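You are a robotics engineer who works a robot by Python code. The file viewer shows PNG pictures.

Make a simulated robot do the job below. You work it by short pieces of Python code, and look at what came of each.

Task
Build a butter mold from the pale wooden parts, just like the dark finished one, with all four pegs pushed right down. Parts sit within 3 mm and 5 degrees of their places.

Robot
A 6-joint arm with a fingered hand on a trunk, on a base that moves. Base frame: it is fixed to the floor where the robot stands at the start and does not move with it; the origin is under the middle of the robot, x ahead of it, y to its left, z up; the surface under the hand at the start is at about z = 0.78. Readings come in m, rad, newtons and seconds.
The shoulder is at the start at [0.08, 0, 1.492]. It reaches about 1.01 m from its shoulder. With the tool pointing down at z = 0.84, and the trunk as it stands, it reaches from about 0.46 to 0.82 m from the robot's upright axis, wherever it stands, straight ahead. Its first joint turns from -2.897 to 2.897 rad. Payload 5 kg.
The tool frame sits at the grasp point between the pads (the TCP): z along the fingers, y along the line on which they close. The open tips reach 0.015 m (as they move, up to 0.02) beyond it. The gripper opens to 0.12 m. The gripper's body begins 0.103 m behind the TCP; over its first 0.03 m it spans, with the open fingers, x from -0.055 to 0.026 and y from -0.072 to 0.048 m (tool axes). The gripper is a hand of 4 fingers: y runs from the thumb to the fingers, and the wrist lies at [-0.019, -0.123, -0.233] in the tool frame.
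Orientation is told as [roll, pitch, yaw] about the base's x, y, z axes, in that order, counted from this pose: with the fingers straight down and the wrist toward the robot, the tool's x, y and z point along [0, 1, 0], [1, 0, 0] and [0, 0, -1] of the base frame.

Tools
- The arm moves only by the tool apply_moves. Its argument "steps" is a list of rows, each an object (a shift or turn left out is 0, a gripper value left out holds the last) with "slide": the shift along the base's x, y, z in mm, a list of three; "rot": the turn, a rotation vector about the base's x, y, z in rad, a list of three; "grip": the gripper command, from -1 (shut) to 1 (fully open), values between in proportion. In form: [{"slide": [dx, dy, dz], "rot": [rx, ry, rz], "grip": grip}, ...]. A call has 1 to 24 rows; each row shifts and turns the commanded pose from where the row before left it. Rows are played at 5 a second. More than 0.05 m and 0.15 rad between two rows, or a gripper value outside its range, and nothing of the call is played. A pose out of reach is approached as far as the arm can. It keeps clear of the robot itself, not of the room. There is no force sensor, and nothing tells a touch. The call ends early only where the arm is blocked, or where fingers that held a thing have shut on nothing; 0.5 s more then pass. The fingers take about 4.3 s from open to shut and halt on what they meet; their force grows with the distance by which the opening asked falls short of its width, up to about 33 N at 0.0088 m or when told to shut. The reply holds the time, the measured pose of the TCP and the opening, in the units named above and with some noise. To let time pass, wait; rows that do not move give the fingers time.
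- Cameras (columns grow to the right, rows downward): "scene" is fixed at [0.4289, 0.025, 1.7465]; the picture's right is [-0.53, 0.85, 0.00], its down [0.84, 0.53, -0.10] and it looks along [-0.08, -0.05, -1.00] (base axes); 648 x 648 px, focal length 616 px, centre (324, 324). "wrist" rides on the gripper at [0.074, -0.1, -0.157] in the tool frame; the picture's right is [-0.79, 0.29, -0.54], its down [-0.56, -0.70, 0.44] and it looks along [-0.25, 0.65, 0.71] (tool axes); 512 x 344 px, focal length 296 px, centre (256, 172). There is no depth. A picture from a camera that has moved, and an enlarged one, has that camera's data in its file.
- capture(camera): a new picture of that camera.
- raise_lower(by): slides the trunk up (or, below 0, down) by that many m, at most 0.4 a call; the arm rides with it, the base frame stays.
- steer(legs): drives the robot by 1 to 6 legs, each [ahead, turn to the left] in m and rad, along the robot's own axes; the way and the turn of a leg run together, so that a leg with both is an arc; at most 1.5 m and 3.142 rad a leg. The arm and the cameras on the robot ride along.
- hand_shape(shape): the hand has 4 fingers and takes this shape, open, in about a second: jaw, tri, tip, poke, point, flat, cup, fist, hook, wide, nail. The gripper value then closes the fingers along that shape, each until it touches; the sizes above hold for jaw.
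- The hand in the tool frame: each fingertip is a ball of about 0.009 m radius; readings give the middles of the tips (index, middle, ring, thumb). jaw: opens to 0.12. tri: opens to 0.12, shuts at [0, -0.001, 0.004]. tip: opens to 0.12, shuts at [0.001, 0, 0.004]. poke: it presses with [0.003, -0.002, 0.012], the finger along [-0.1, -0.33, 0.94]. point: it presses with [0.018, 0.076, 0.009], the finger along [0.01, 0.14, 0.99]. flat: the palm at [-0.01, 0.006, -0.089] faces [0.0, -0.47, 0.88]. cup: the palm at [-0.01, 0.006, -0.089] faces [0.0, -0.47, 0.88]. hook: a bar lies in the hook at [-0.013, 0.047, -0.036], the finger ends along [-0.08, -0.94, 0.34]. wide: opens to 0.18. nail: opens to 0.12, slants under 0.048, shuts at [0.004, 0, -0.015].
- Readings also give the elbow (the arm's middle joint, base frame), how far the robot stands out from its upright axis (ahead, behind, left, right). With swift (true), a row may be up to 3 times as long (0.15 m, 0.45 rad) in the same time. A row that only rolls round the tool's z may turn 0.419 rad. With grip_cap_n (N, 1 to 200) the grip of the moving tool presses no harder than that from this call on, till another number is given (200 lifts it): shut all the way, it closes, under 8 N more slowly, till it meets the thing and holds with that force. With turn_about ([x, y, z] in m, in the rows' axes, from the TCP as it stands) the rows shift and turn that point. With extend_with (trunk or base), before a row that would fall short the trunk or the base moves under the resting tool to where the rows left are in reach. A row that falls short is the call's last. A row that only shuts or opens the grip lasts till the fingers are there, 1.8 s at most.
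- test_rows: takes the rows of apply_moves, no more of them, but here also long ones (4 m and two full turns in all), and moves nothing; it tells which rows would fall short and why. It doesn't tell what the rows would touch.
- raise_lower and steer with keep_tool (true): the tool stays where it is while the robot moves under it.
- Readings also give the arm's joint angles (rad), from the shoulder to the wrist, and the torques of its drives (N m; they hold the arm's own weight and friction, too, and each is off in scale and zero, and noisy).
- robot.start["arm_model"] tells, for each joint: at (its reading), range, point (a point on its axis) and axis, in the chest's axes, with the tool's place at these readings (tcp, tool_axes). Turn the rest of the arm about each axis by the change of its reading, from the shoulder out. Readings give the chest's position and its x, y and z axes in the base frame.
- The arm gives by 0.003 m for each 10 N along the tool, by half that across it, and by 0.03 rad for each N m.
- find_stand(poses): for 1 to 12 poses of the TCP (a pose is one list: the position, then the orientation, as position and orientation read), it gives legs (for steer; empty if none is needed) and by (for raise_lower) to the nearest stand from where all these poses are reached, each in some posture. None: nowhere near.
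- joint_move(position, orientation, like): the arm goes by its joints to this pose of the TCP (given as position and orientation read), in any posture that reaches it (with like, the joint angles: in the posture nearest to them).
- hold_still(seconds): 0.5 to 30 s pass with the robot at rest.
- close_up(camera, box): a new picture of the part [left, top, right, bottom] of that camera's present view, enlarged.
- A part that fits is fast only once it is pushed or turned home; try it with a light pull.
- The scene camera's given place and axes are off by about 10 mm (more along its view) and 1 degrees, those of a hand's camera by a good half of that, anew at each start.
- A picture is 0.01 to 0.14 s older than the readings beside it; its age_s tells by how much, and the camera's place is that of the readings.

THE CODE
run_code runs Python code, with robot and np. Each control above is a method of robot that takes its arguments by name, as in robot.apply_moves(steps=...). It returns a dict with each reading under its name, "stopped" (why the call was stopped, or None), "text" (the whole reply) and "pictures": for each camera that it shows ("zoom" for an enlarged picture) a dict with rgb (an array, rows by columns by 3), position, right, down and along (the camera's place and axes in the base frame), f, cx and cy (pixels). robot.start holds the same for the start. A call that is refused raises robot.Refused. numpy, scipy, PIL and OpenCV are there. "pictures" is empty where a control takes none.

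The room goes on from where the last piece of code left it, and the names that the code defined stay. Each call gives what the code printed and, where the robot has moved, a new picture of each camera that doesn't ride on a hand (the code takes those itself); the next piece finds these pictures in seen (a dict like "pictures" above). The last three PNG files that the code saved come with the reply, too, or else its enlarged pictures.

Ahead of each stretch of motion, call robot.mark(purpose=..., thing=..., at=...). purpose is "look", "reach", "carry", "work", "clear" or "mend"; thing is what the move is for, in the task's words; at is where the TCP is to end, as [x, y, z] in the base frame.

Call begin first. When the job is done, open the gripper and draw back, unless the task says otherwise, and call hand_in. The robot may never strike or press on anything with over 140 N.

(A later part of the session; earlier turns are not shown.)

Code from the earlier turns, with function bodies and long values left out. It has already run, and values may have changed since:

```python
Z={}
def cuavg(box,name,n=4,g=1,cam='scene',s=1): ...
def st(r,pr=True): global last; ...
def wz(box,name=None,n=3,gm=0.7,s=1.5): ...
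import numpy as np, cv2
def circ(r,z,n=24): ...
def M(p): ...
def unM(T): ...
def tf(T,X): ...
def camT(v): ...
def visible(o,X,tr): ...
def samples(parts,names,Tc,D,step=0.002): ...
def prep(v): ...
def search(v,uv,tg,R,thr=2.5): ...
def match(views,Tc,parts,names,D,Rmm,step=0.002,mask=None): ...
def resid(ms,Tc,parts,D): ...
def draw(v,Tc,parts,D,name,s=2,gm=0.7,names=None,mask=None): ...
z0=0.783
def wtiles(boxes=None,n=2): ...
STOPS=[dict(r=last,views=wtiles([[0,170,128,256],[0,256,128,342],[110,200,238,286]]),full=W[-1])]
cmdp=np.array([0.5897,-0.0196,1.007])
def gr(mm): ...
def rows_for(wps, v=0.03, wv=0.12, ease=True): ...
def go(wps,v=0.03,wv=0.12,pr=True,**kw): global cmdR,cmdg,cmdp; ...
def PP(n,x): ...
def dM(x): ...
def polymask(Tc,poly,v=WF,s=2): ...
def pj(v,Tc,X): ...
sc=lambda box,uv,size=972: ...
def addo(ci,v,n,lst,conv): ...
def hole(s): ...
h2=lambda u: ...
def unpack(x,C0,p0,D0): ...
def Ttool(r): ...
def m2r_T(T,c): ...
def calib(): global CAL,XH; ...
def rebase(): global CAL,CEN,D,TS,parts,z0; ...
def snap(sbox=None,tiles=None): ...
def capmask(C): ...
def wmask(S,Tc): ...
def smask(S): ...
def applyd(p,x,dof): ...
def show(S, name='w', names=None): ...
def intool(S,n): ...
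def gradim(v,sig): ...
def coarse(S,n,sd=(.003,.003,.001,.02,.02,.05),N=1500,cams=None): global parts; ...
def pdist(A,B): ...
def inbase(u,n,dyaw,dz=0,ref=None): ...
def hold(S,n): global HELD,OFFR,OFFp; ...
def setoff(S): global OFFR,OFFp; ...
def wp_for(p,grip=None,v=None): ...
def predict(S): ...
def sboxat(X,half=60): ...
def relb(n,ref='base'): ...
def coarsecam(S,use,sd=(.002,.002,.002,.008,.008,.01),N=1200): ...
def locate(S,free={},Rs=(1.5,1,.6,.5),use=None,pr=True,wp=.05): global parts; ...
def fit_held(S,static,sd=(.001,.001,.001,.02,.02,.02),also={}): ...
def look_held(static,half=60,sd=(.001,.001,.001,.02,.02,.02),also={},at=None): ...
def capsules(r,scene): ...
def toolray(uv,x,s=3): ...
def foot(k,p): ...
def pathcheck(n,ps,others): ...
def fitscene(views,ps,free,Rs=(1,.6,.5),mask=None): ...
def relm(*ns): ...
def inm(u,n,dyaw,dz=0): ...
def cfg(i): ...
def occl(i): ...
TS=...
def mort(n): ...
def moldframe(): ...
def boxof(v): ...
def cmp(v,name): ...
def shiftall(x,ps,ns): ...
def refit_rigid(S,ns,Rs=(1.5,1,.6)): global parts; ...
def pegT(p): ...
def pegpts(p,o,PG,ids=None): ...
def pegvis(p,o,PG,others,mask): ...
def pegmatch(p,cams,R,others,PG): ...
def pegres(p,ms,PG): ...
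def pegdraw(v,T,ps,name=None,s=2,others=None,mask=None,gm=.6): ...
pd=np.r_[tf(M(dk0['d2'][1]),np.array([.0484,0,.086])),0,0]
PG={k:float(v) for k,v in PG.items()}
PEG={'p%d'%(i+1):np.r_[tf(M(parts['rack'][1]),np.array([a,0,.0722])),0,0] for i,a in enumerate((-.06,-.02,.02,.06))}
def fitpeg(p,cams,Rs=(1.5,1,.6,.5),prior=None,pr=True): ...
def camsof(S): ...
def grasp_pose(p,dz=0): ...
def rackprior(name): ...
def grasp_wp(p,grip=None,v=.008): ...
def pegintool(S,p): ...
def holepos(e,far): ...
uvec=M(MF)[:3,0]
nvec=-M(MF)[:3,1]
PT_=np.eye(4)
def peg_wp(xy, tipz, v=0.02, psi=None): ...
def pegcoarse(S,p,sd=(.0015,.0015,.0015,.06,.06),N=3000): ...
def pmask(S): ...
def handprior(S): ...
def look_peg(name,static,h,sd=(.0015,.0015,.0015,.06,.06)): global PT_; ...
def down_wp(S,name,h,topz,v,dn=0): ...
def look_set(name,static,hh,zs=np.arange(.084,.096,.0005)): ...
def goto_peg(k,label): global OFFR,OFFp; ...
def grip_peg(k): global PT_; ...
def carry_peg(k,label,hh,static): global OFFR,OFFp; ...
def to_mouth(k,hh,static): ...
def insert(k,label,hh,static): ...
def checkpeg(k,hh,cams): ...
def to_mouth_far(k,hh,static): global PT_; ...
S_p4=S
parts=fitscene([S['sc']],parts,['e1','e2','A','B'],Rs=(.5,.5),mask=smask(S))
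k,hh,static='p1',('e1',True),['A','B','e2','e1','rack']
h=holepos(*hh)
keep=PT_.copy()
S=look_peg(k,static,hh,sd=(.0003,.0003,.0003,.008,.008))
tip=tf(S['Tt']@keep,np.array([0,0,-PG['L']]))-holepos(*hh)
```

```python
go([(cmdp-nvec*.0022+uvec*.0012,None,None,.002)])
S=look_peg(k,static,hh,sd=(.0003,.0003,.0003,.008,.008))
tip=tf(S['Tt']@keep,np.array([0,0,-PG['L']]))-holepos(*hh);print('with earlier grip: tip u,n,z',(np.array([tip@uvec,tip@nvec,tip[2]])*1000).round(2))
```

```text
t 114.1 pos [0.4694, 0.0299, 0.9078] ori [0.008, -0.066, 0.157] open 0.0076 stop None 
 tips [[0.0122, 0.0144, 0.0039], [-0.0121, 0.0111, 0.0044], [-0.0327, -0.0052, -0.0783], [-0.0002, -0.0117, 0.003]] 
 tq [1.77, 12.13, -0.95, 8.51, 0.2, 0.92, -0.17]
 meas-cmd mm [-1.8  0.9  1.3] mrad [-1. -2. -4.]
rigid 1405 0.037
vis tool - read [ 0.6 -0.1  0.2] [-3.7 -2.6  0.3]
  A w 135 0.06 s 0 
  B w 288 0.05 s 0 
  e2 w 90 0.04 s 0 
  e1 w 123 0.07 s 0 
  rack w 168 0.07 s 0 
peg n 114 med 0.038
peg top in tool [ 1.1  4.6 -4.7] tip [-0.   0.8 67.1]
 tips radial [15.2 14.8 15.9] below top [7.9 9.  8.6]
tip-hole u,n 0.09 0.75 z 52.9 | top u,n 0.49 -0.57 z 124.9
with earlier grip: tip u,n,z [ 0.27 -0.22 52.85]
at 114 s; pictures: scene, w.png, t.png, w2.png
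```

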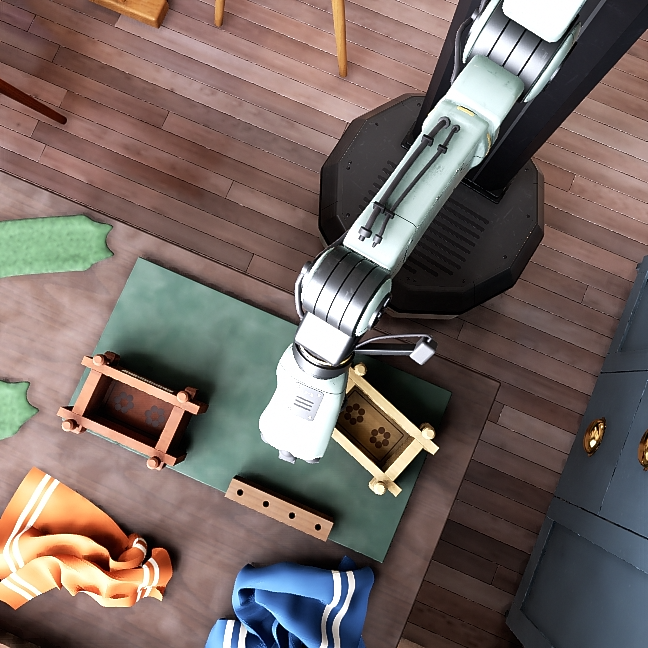

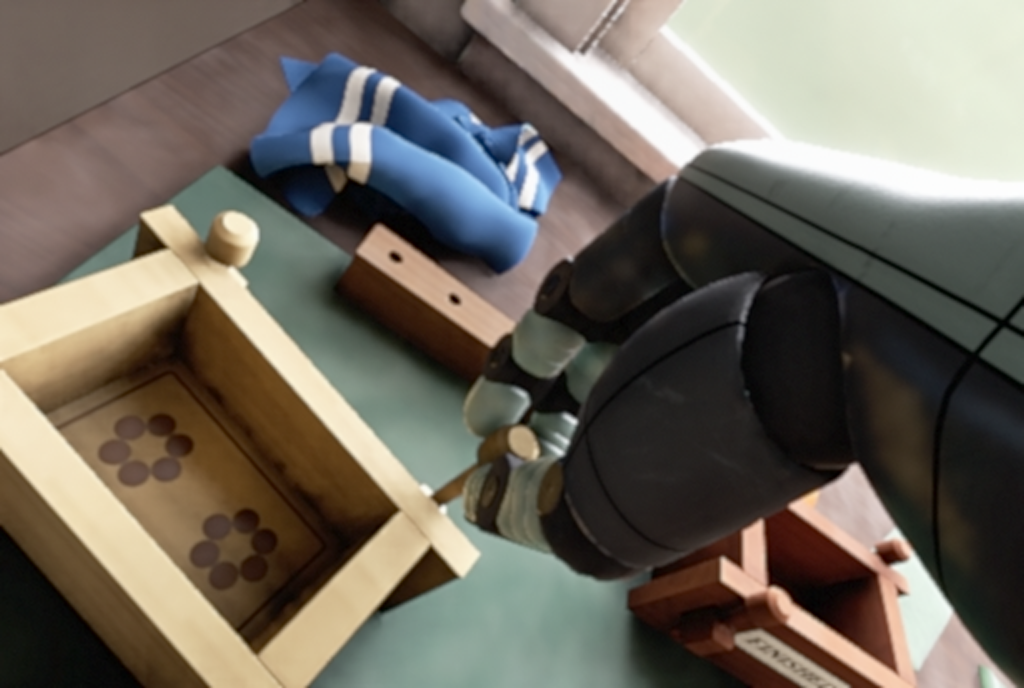

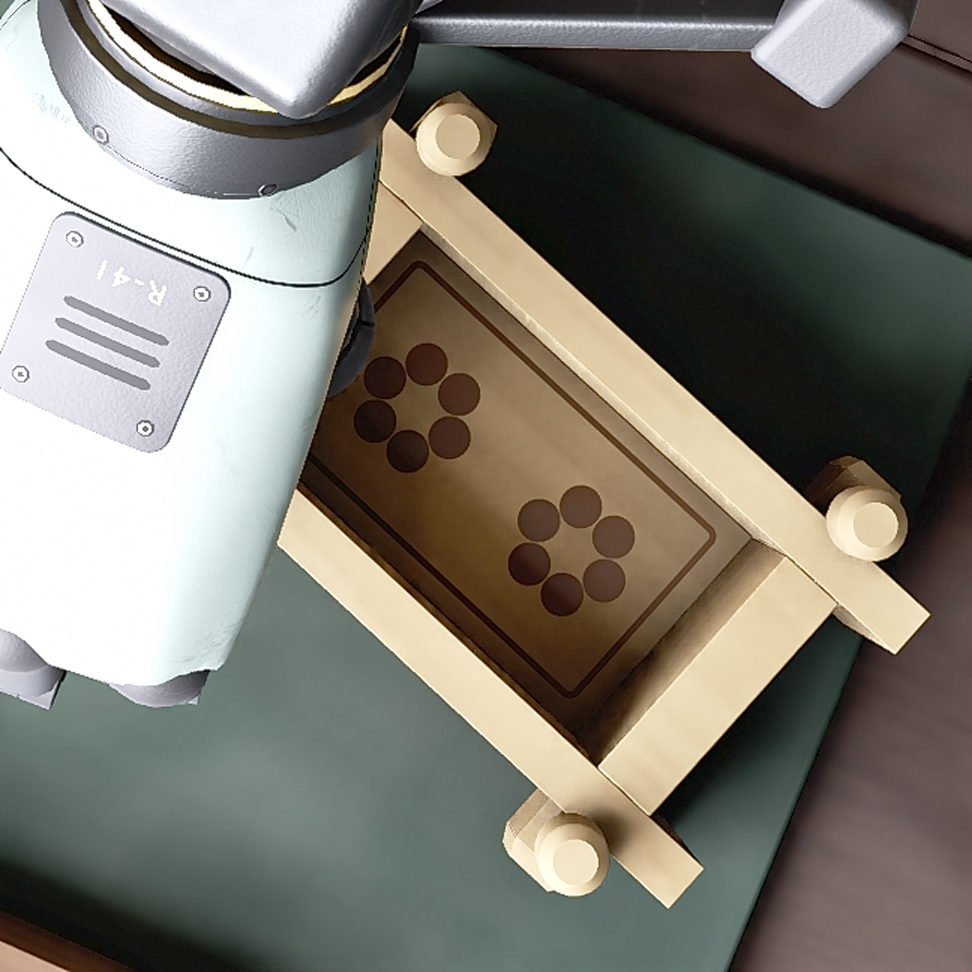

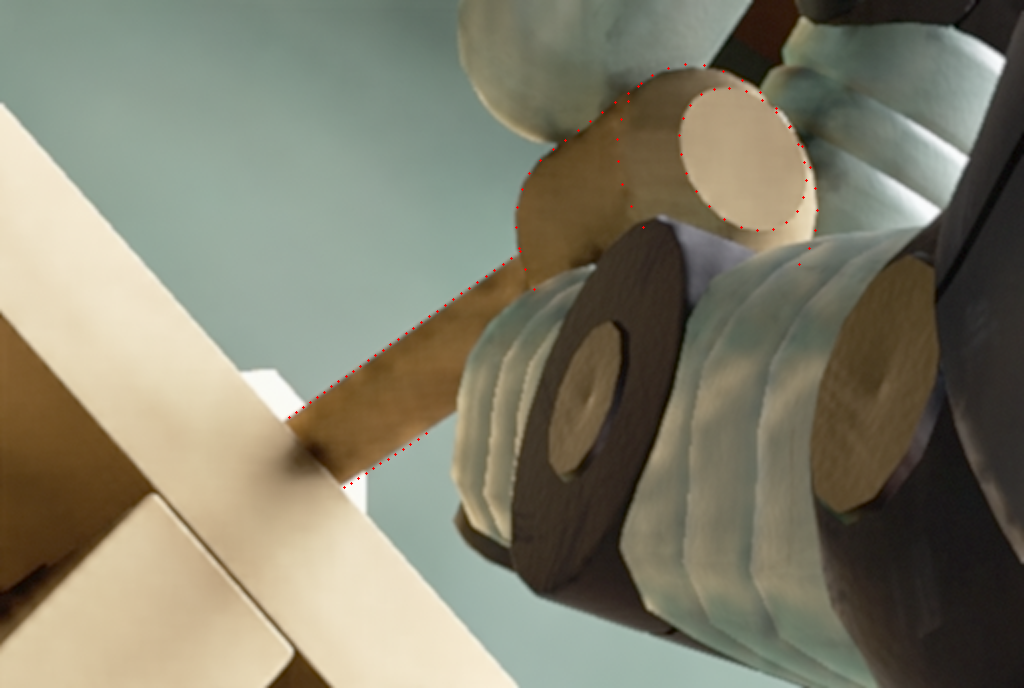

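```python
PEG['p1'][2]-=.001
S=insert('p1','fourth peg',hh,static);S_p1=S
```

```text
t 115.9 pos [0.4702, 0.0292, 0.876] ori [0.008, -0.066, 0.157] open 0.0075 stop None 
 tips [[0.0122, 0.0144, 0.0039], [-0.0121, 0.0111, 0.0044], [-0.0327, -0.0052, -0.0783], [-0.0002, -0.0117, 0.003]] 
 tq [1.6, 11.3, -0.95, 6.48, 0.07, 0.68, -0.07]
 meas-cmd mm [-0.9  0.5  4. ] mrad [-1. -2. -4.]
rigid 1431 0.038
vis tool - read [-0.2  1.  -0.1] [-4.  -2.9 -0.4]
  A w 142 0.07 s 0 
  B w 248 0.07 s 0 
  e2 w 74 0.03 s 0 
  e1 w 115 0.1 s 0 
  rack w 166 0.07 s 0 
peg n 77 med 0.043
peg top in tool [ 1.1  4.6 -4.7] tip [-0.3  0.3 67.1]
 tips radial [15.2 14.8 15.9] below top [7.8 9.  8.7]
tip-hole u,n 0.12 0.26 z 20.8 | top u,n 0.99 -0.65 z 92.8
t 117.8 pos [0.4702, 0.0312, 0.8959] ori [0.008, -0.066, 0.157] open 0.0233 stop None 
 tips [[0.011, 0.0204, 0.0056], [-0.0117, 0.0202, 0.0032], [-0.0336, -0.0093, -0.0661], [0.0006, -0.021, 0.0025]] 
 tq [0.75, 13.05, -0.71, 8.66, 0.1, 0.86, -0.07]
 meas-cmd mm [-0.9  2.5  1.9] mrad [-1. -2. -4.]
rigid 1389 0.039
peg n 78 med 0.04
p1 top u,n 0.40 0.28 z 86.56 tilt [-0.001  0.004] coarse 0.08700000000000001
at 118 s; pictures: scene, w.png, t.png, w2.png
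```

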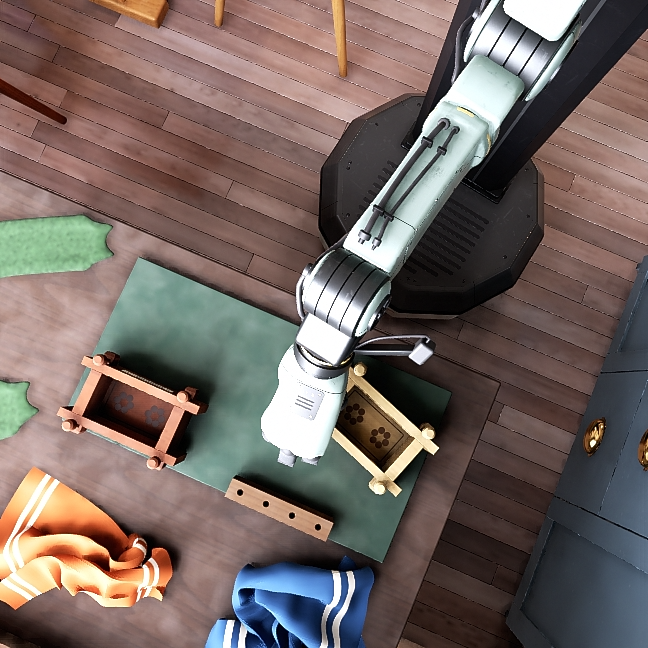

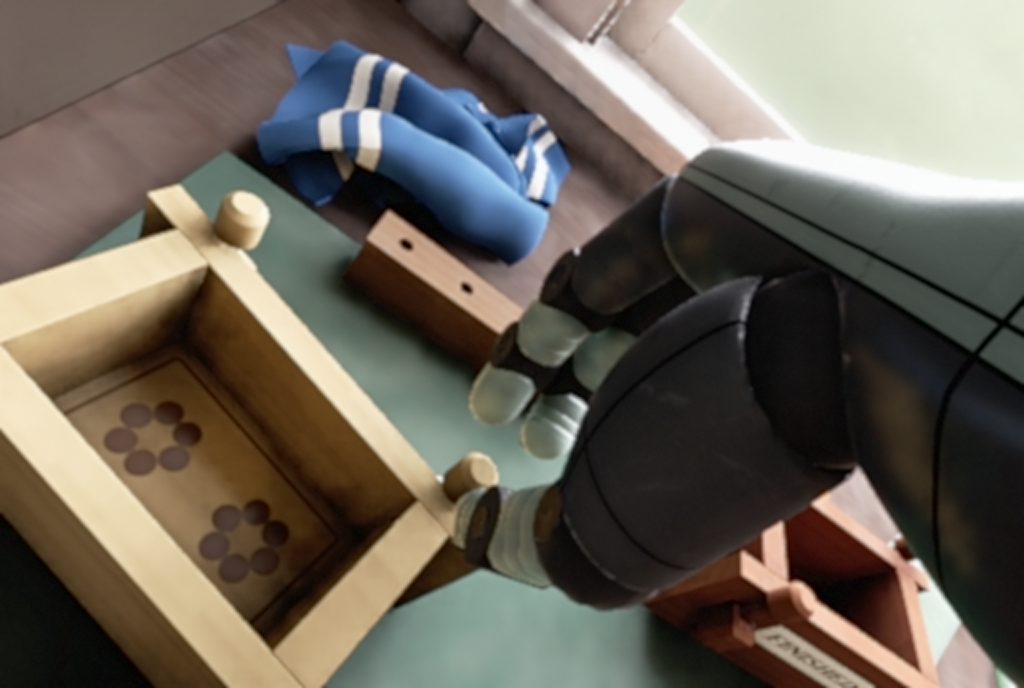

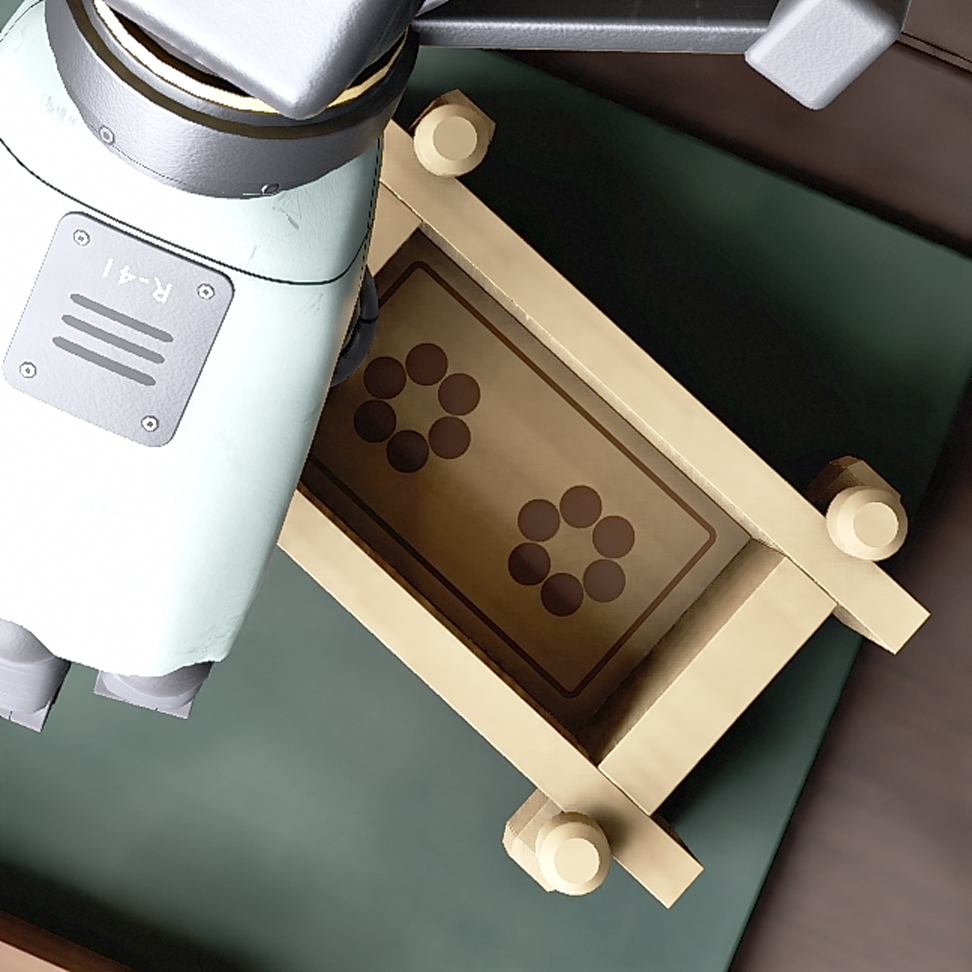

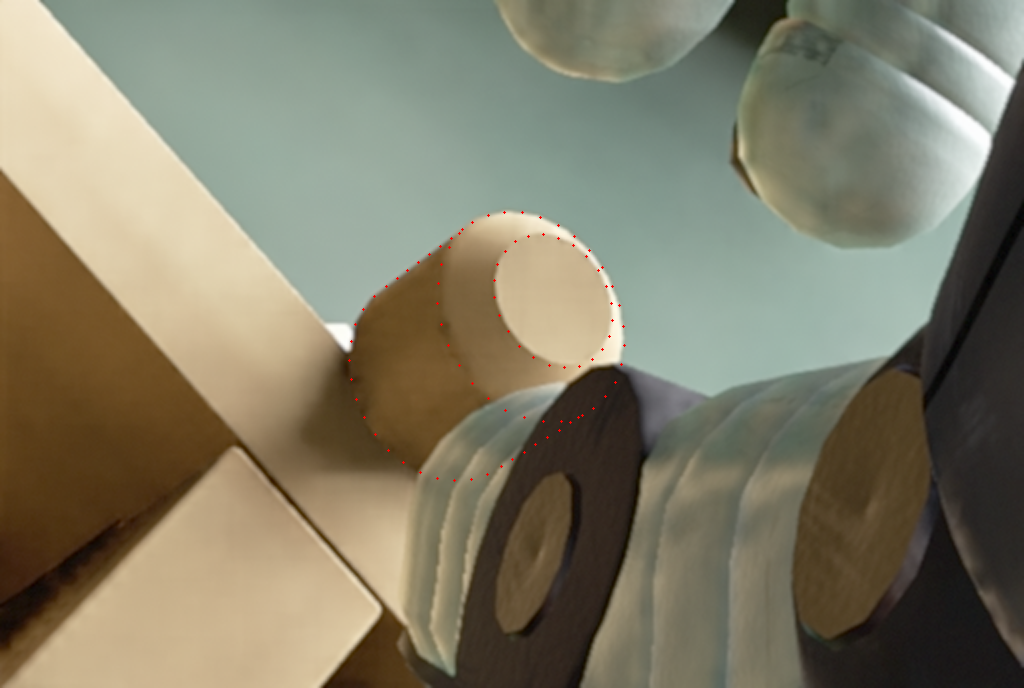

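```python
vp4=wz([60,70,180,150],n=4)
robot.mark(purpose='clear',thing='butter mold',at=[0.48,-0.09,1.0])
go([(cmdp+[0,-.004,.03],None,gr(36),.015),((0.48,-0.09,1.0),(0,0,0.16),1.0,.012)])
r=st(robot.hold_still(seconds=1.5))
F=cuavg(sboxat([.44,.10,.83],76),'t',g=.7,s=1.5,n=4)
parts=fitscene([F],parts,['e1','e2','A','B'],Rs=(.8,.5,.5));MF=moldframe();uvec=M(MF)[:3,0];nvec=-M(MF)[:3,1];relm('e1','e2','A','B');mort('A');mort('B')
checkpeg('p1',('e1',True),[([S_p1['views'][-1]],S_p1['Tc'],wmask(S_p1,S_p1['Tc'])),([F],TS,None)])
checkpeg('p4',('e2',True),[([vp4],S_p1['Tc'],None),([F],TS,None)])
for k_,h_ in(('p2',('e1',False)),('p3',('e2',False))):
    zz=PEG[k_][2];p=fitpeg(PEG[k_],[([F],TS,None)],Rs=(1,.5),prior=lambda p:np.full(20,(p[2]-zz)*200));h=holepos(*h_);print(k_,'top u,n',round((p[:3]-h)@uvec*1000,2),round((p[:3]-h)@nvec*1000,2),'z (earlier)',round((zz-z0)*1000,2))
# base from its flower pattern
xs=np.arange(-.045,.045,.0002);ys=np.arange(-.02,.02,.0002);X,Y=np.meshgrid(xs,ys);uv=pj(F,TS,tf(M(MF),np.stack([X,Y,np.full_like(X,.018)],-1))).astype(np.float32)-.5
im=cv2.remap(F['rgb'].astype(np.float32),uv[...,0],uv[...,1],cv2.INTER_LINEAR);ra=cv2.GaussianBlur(im[...,1]/im[...,0],(0,0),1.5);th,_=cv2.threshold((ra*255).clip(0,255).astype(np.uint8),0,255,cv2.THRESH_OTSU);m=ra*255<th
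for sg in(-1,1): mm=m&(sg*X>0);print('flower centre',(X[mm].mean()*1000).round(2),(-Y[mm].mean()*1000).round(2),mm.sum())
pdk=fitpeg(pd,[(STOPS[7]['views'],STOPS[7]['Tc'],None),([Z['dark2']],TS,None)]);print('dark peg top',pdk[2]-z0)
```

```text
t 121.2 pos [0.478, -0.0914, 1.0015] ori [0.0, -0.004, 0.158] open 0.0915 stop None 
 tips [[0.0113, 0.0554, 0.0046], [-0.011, 0.0545, 0.0042], [-0.0336, -0.0093, -0.0661], [-0.0003, -0.056, 0.0043]] 
 tq [1.17, 15.68, -0.64, 7.58, 0.41, 0.73, -0.1]
 meas-cmd mm [-2.  -1.4  1.5] mrad [ 0. -4. -2.]
t 122.8 pos [0.478, -0.091, 1.0013] ori [0.0, -0.004, 0.158] open 0.1192 stop None 
 tips [[0.0108, 0.063, 0.0063], [-0.0116, 0.0685, 0.0047], [-0.0336, -0.0093, -0.0661], [0.0002, -0.0706, 0.0025]] 
 tq [1.35, 15.76, -1.05, 7.73, 0.45, 0.86, -0.17]
2108 0.03188908105400509
e1 in mold u,n,z [-63.53  -0.21  -0.  ] rp [0. 0.] yaw 3.3
e2 in mold u,n,z [63.53  0.21 -0.  ] rp [0. 0.] yaw -3.3
A in mold u,n,z [  0.13 -38.18  -0.  ] rp [0. 0.] yaw -3.2
B in mold u,n,z [-0.24 38.4  -0.  ] rp [0. 0.] yaw -3.1
 mortise vs e1 du 0.41 dz 0.00  depth(38.1=home) 38.17
 mortise vs e2 du -0.16 dz 0.00  depth(38.1=home) 38.19
 mortise vs e1 du -0.20 dz 0.00  depth(38.1=home) 38.42
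 mortise vs e2 du -0.27 dz 0.00  depth(38.1=home) 38.39
peg n 131 med 0.047
p1 top u,n 0.27 0.88 z 86.07 tilt [-0.007  0.024]
peg n 172 med 0.053
p4 top u,n -0.35 1.16 z 86.06 tilt [-0.001  0.028]
peg n 103 med 0.032
p2 top u,n 0.35 -1.12 z (earlier) 86.13
peg n 110 med 0.039
p3 top u,n -0.4 -1.07 z (earlier) 86.02
flower centre -23.52 7.16 24221
flower centre 23.45 7.18 23828
peg n 211 med 0.076
dark peg top 0.08590449327721983
at 123 s; pictures: scene, t.png
```

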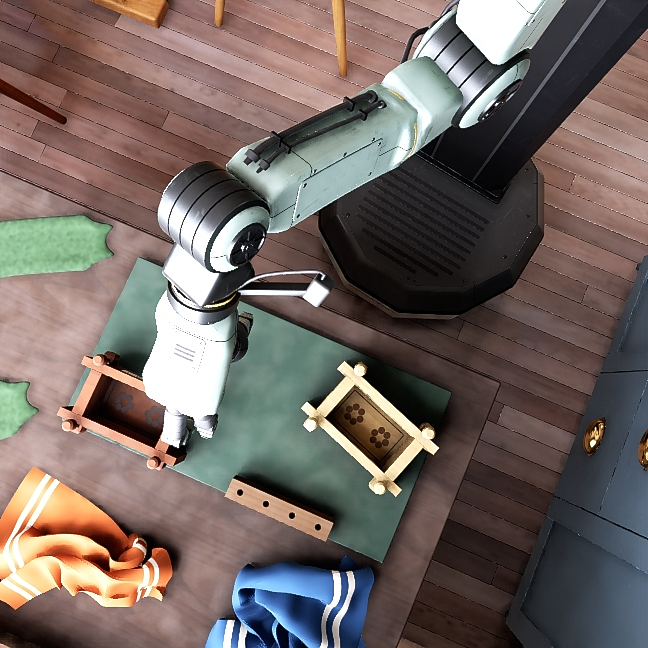

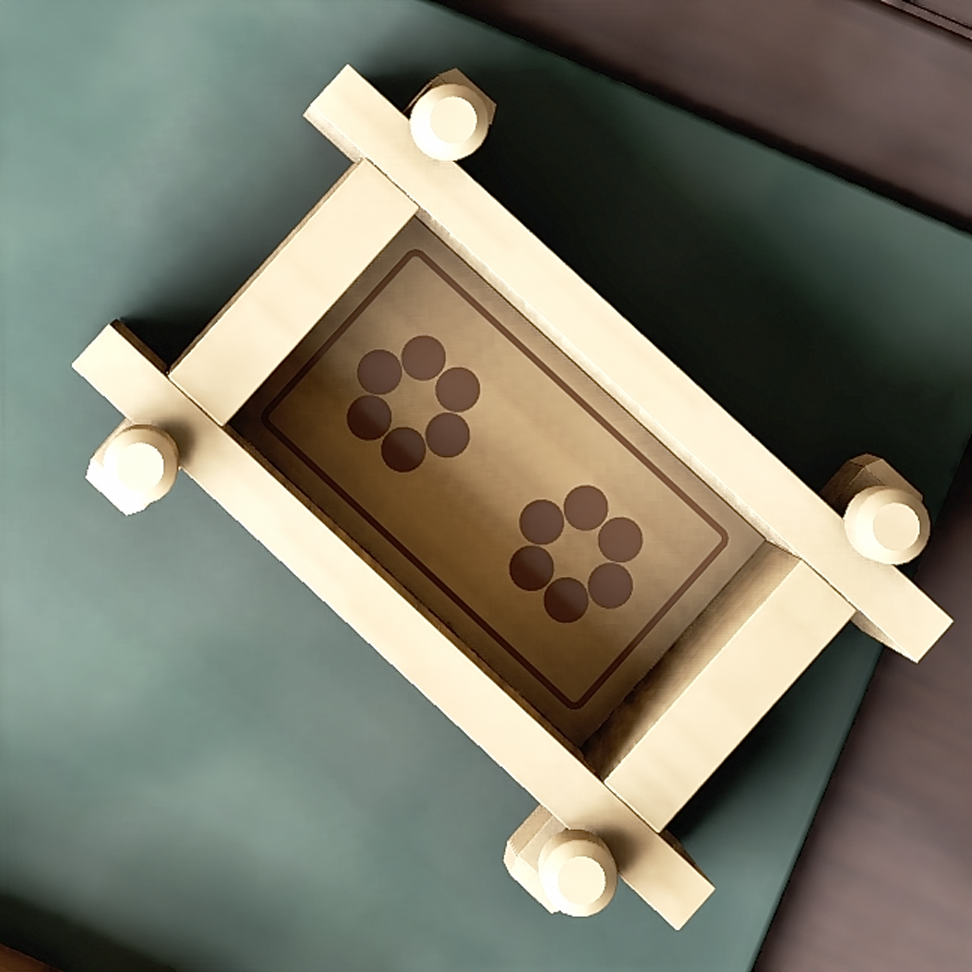

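```python
for pts in([(424,357),(458,389),(448,435),(403,449),(368,417),(379,372)],[(586,507),(620,539),(610,585),(566,600),(531,568),(541,522)]):
    u=(np.mean(pts,0)+.5)/1.5;d_=TS[:3,:3]@[(u[0]-F['cx'])/F['f'],(u[1]-F['cy'])/F['f'],1];X=TS[:3,3]+d_*(z0+.018-TS[2,3])/d_[2]
    print((tf(np.linalg.inv(M(MF)),X)*1000).round(2))
```

```text
[-24.93   0.09  18.  ]
[25.23 -0.08 18.  ]
at 123 s; pictures: none, as the robot has not moved
```

Request:
hand_in()

```text
Handed in.
```

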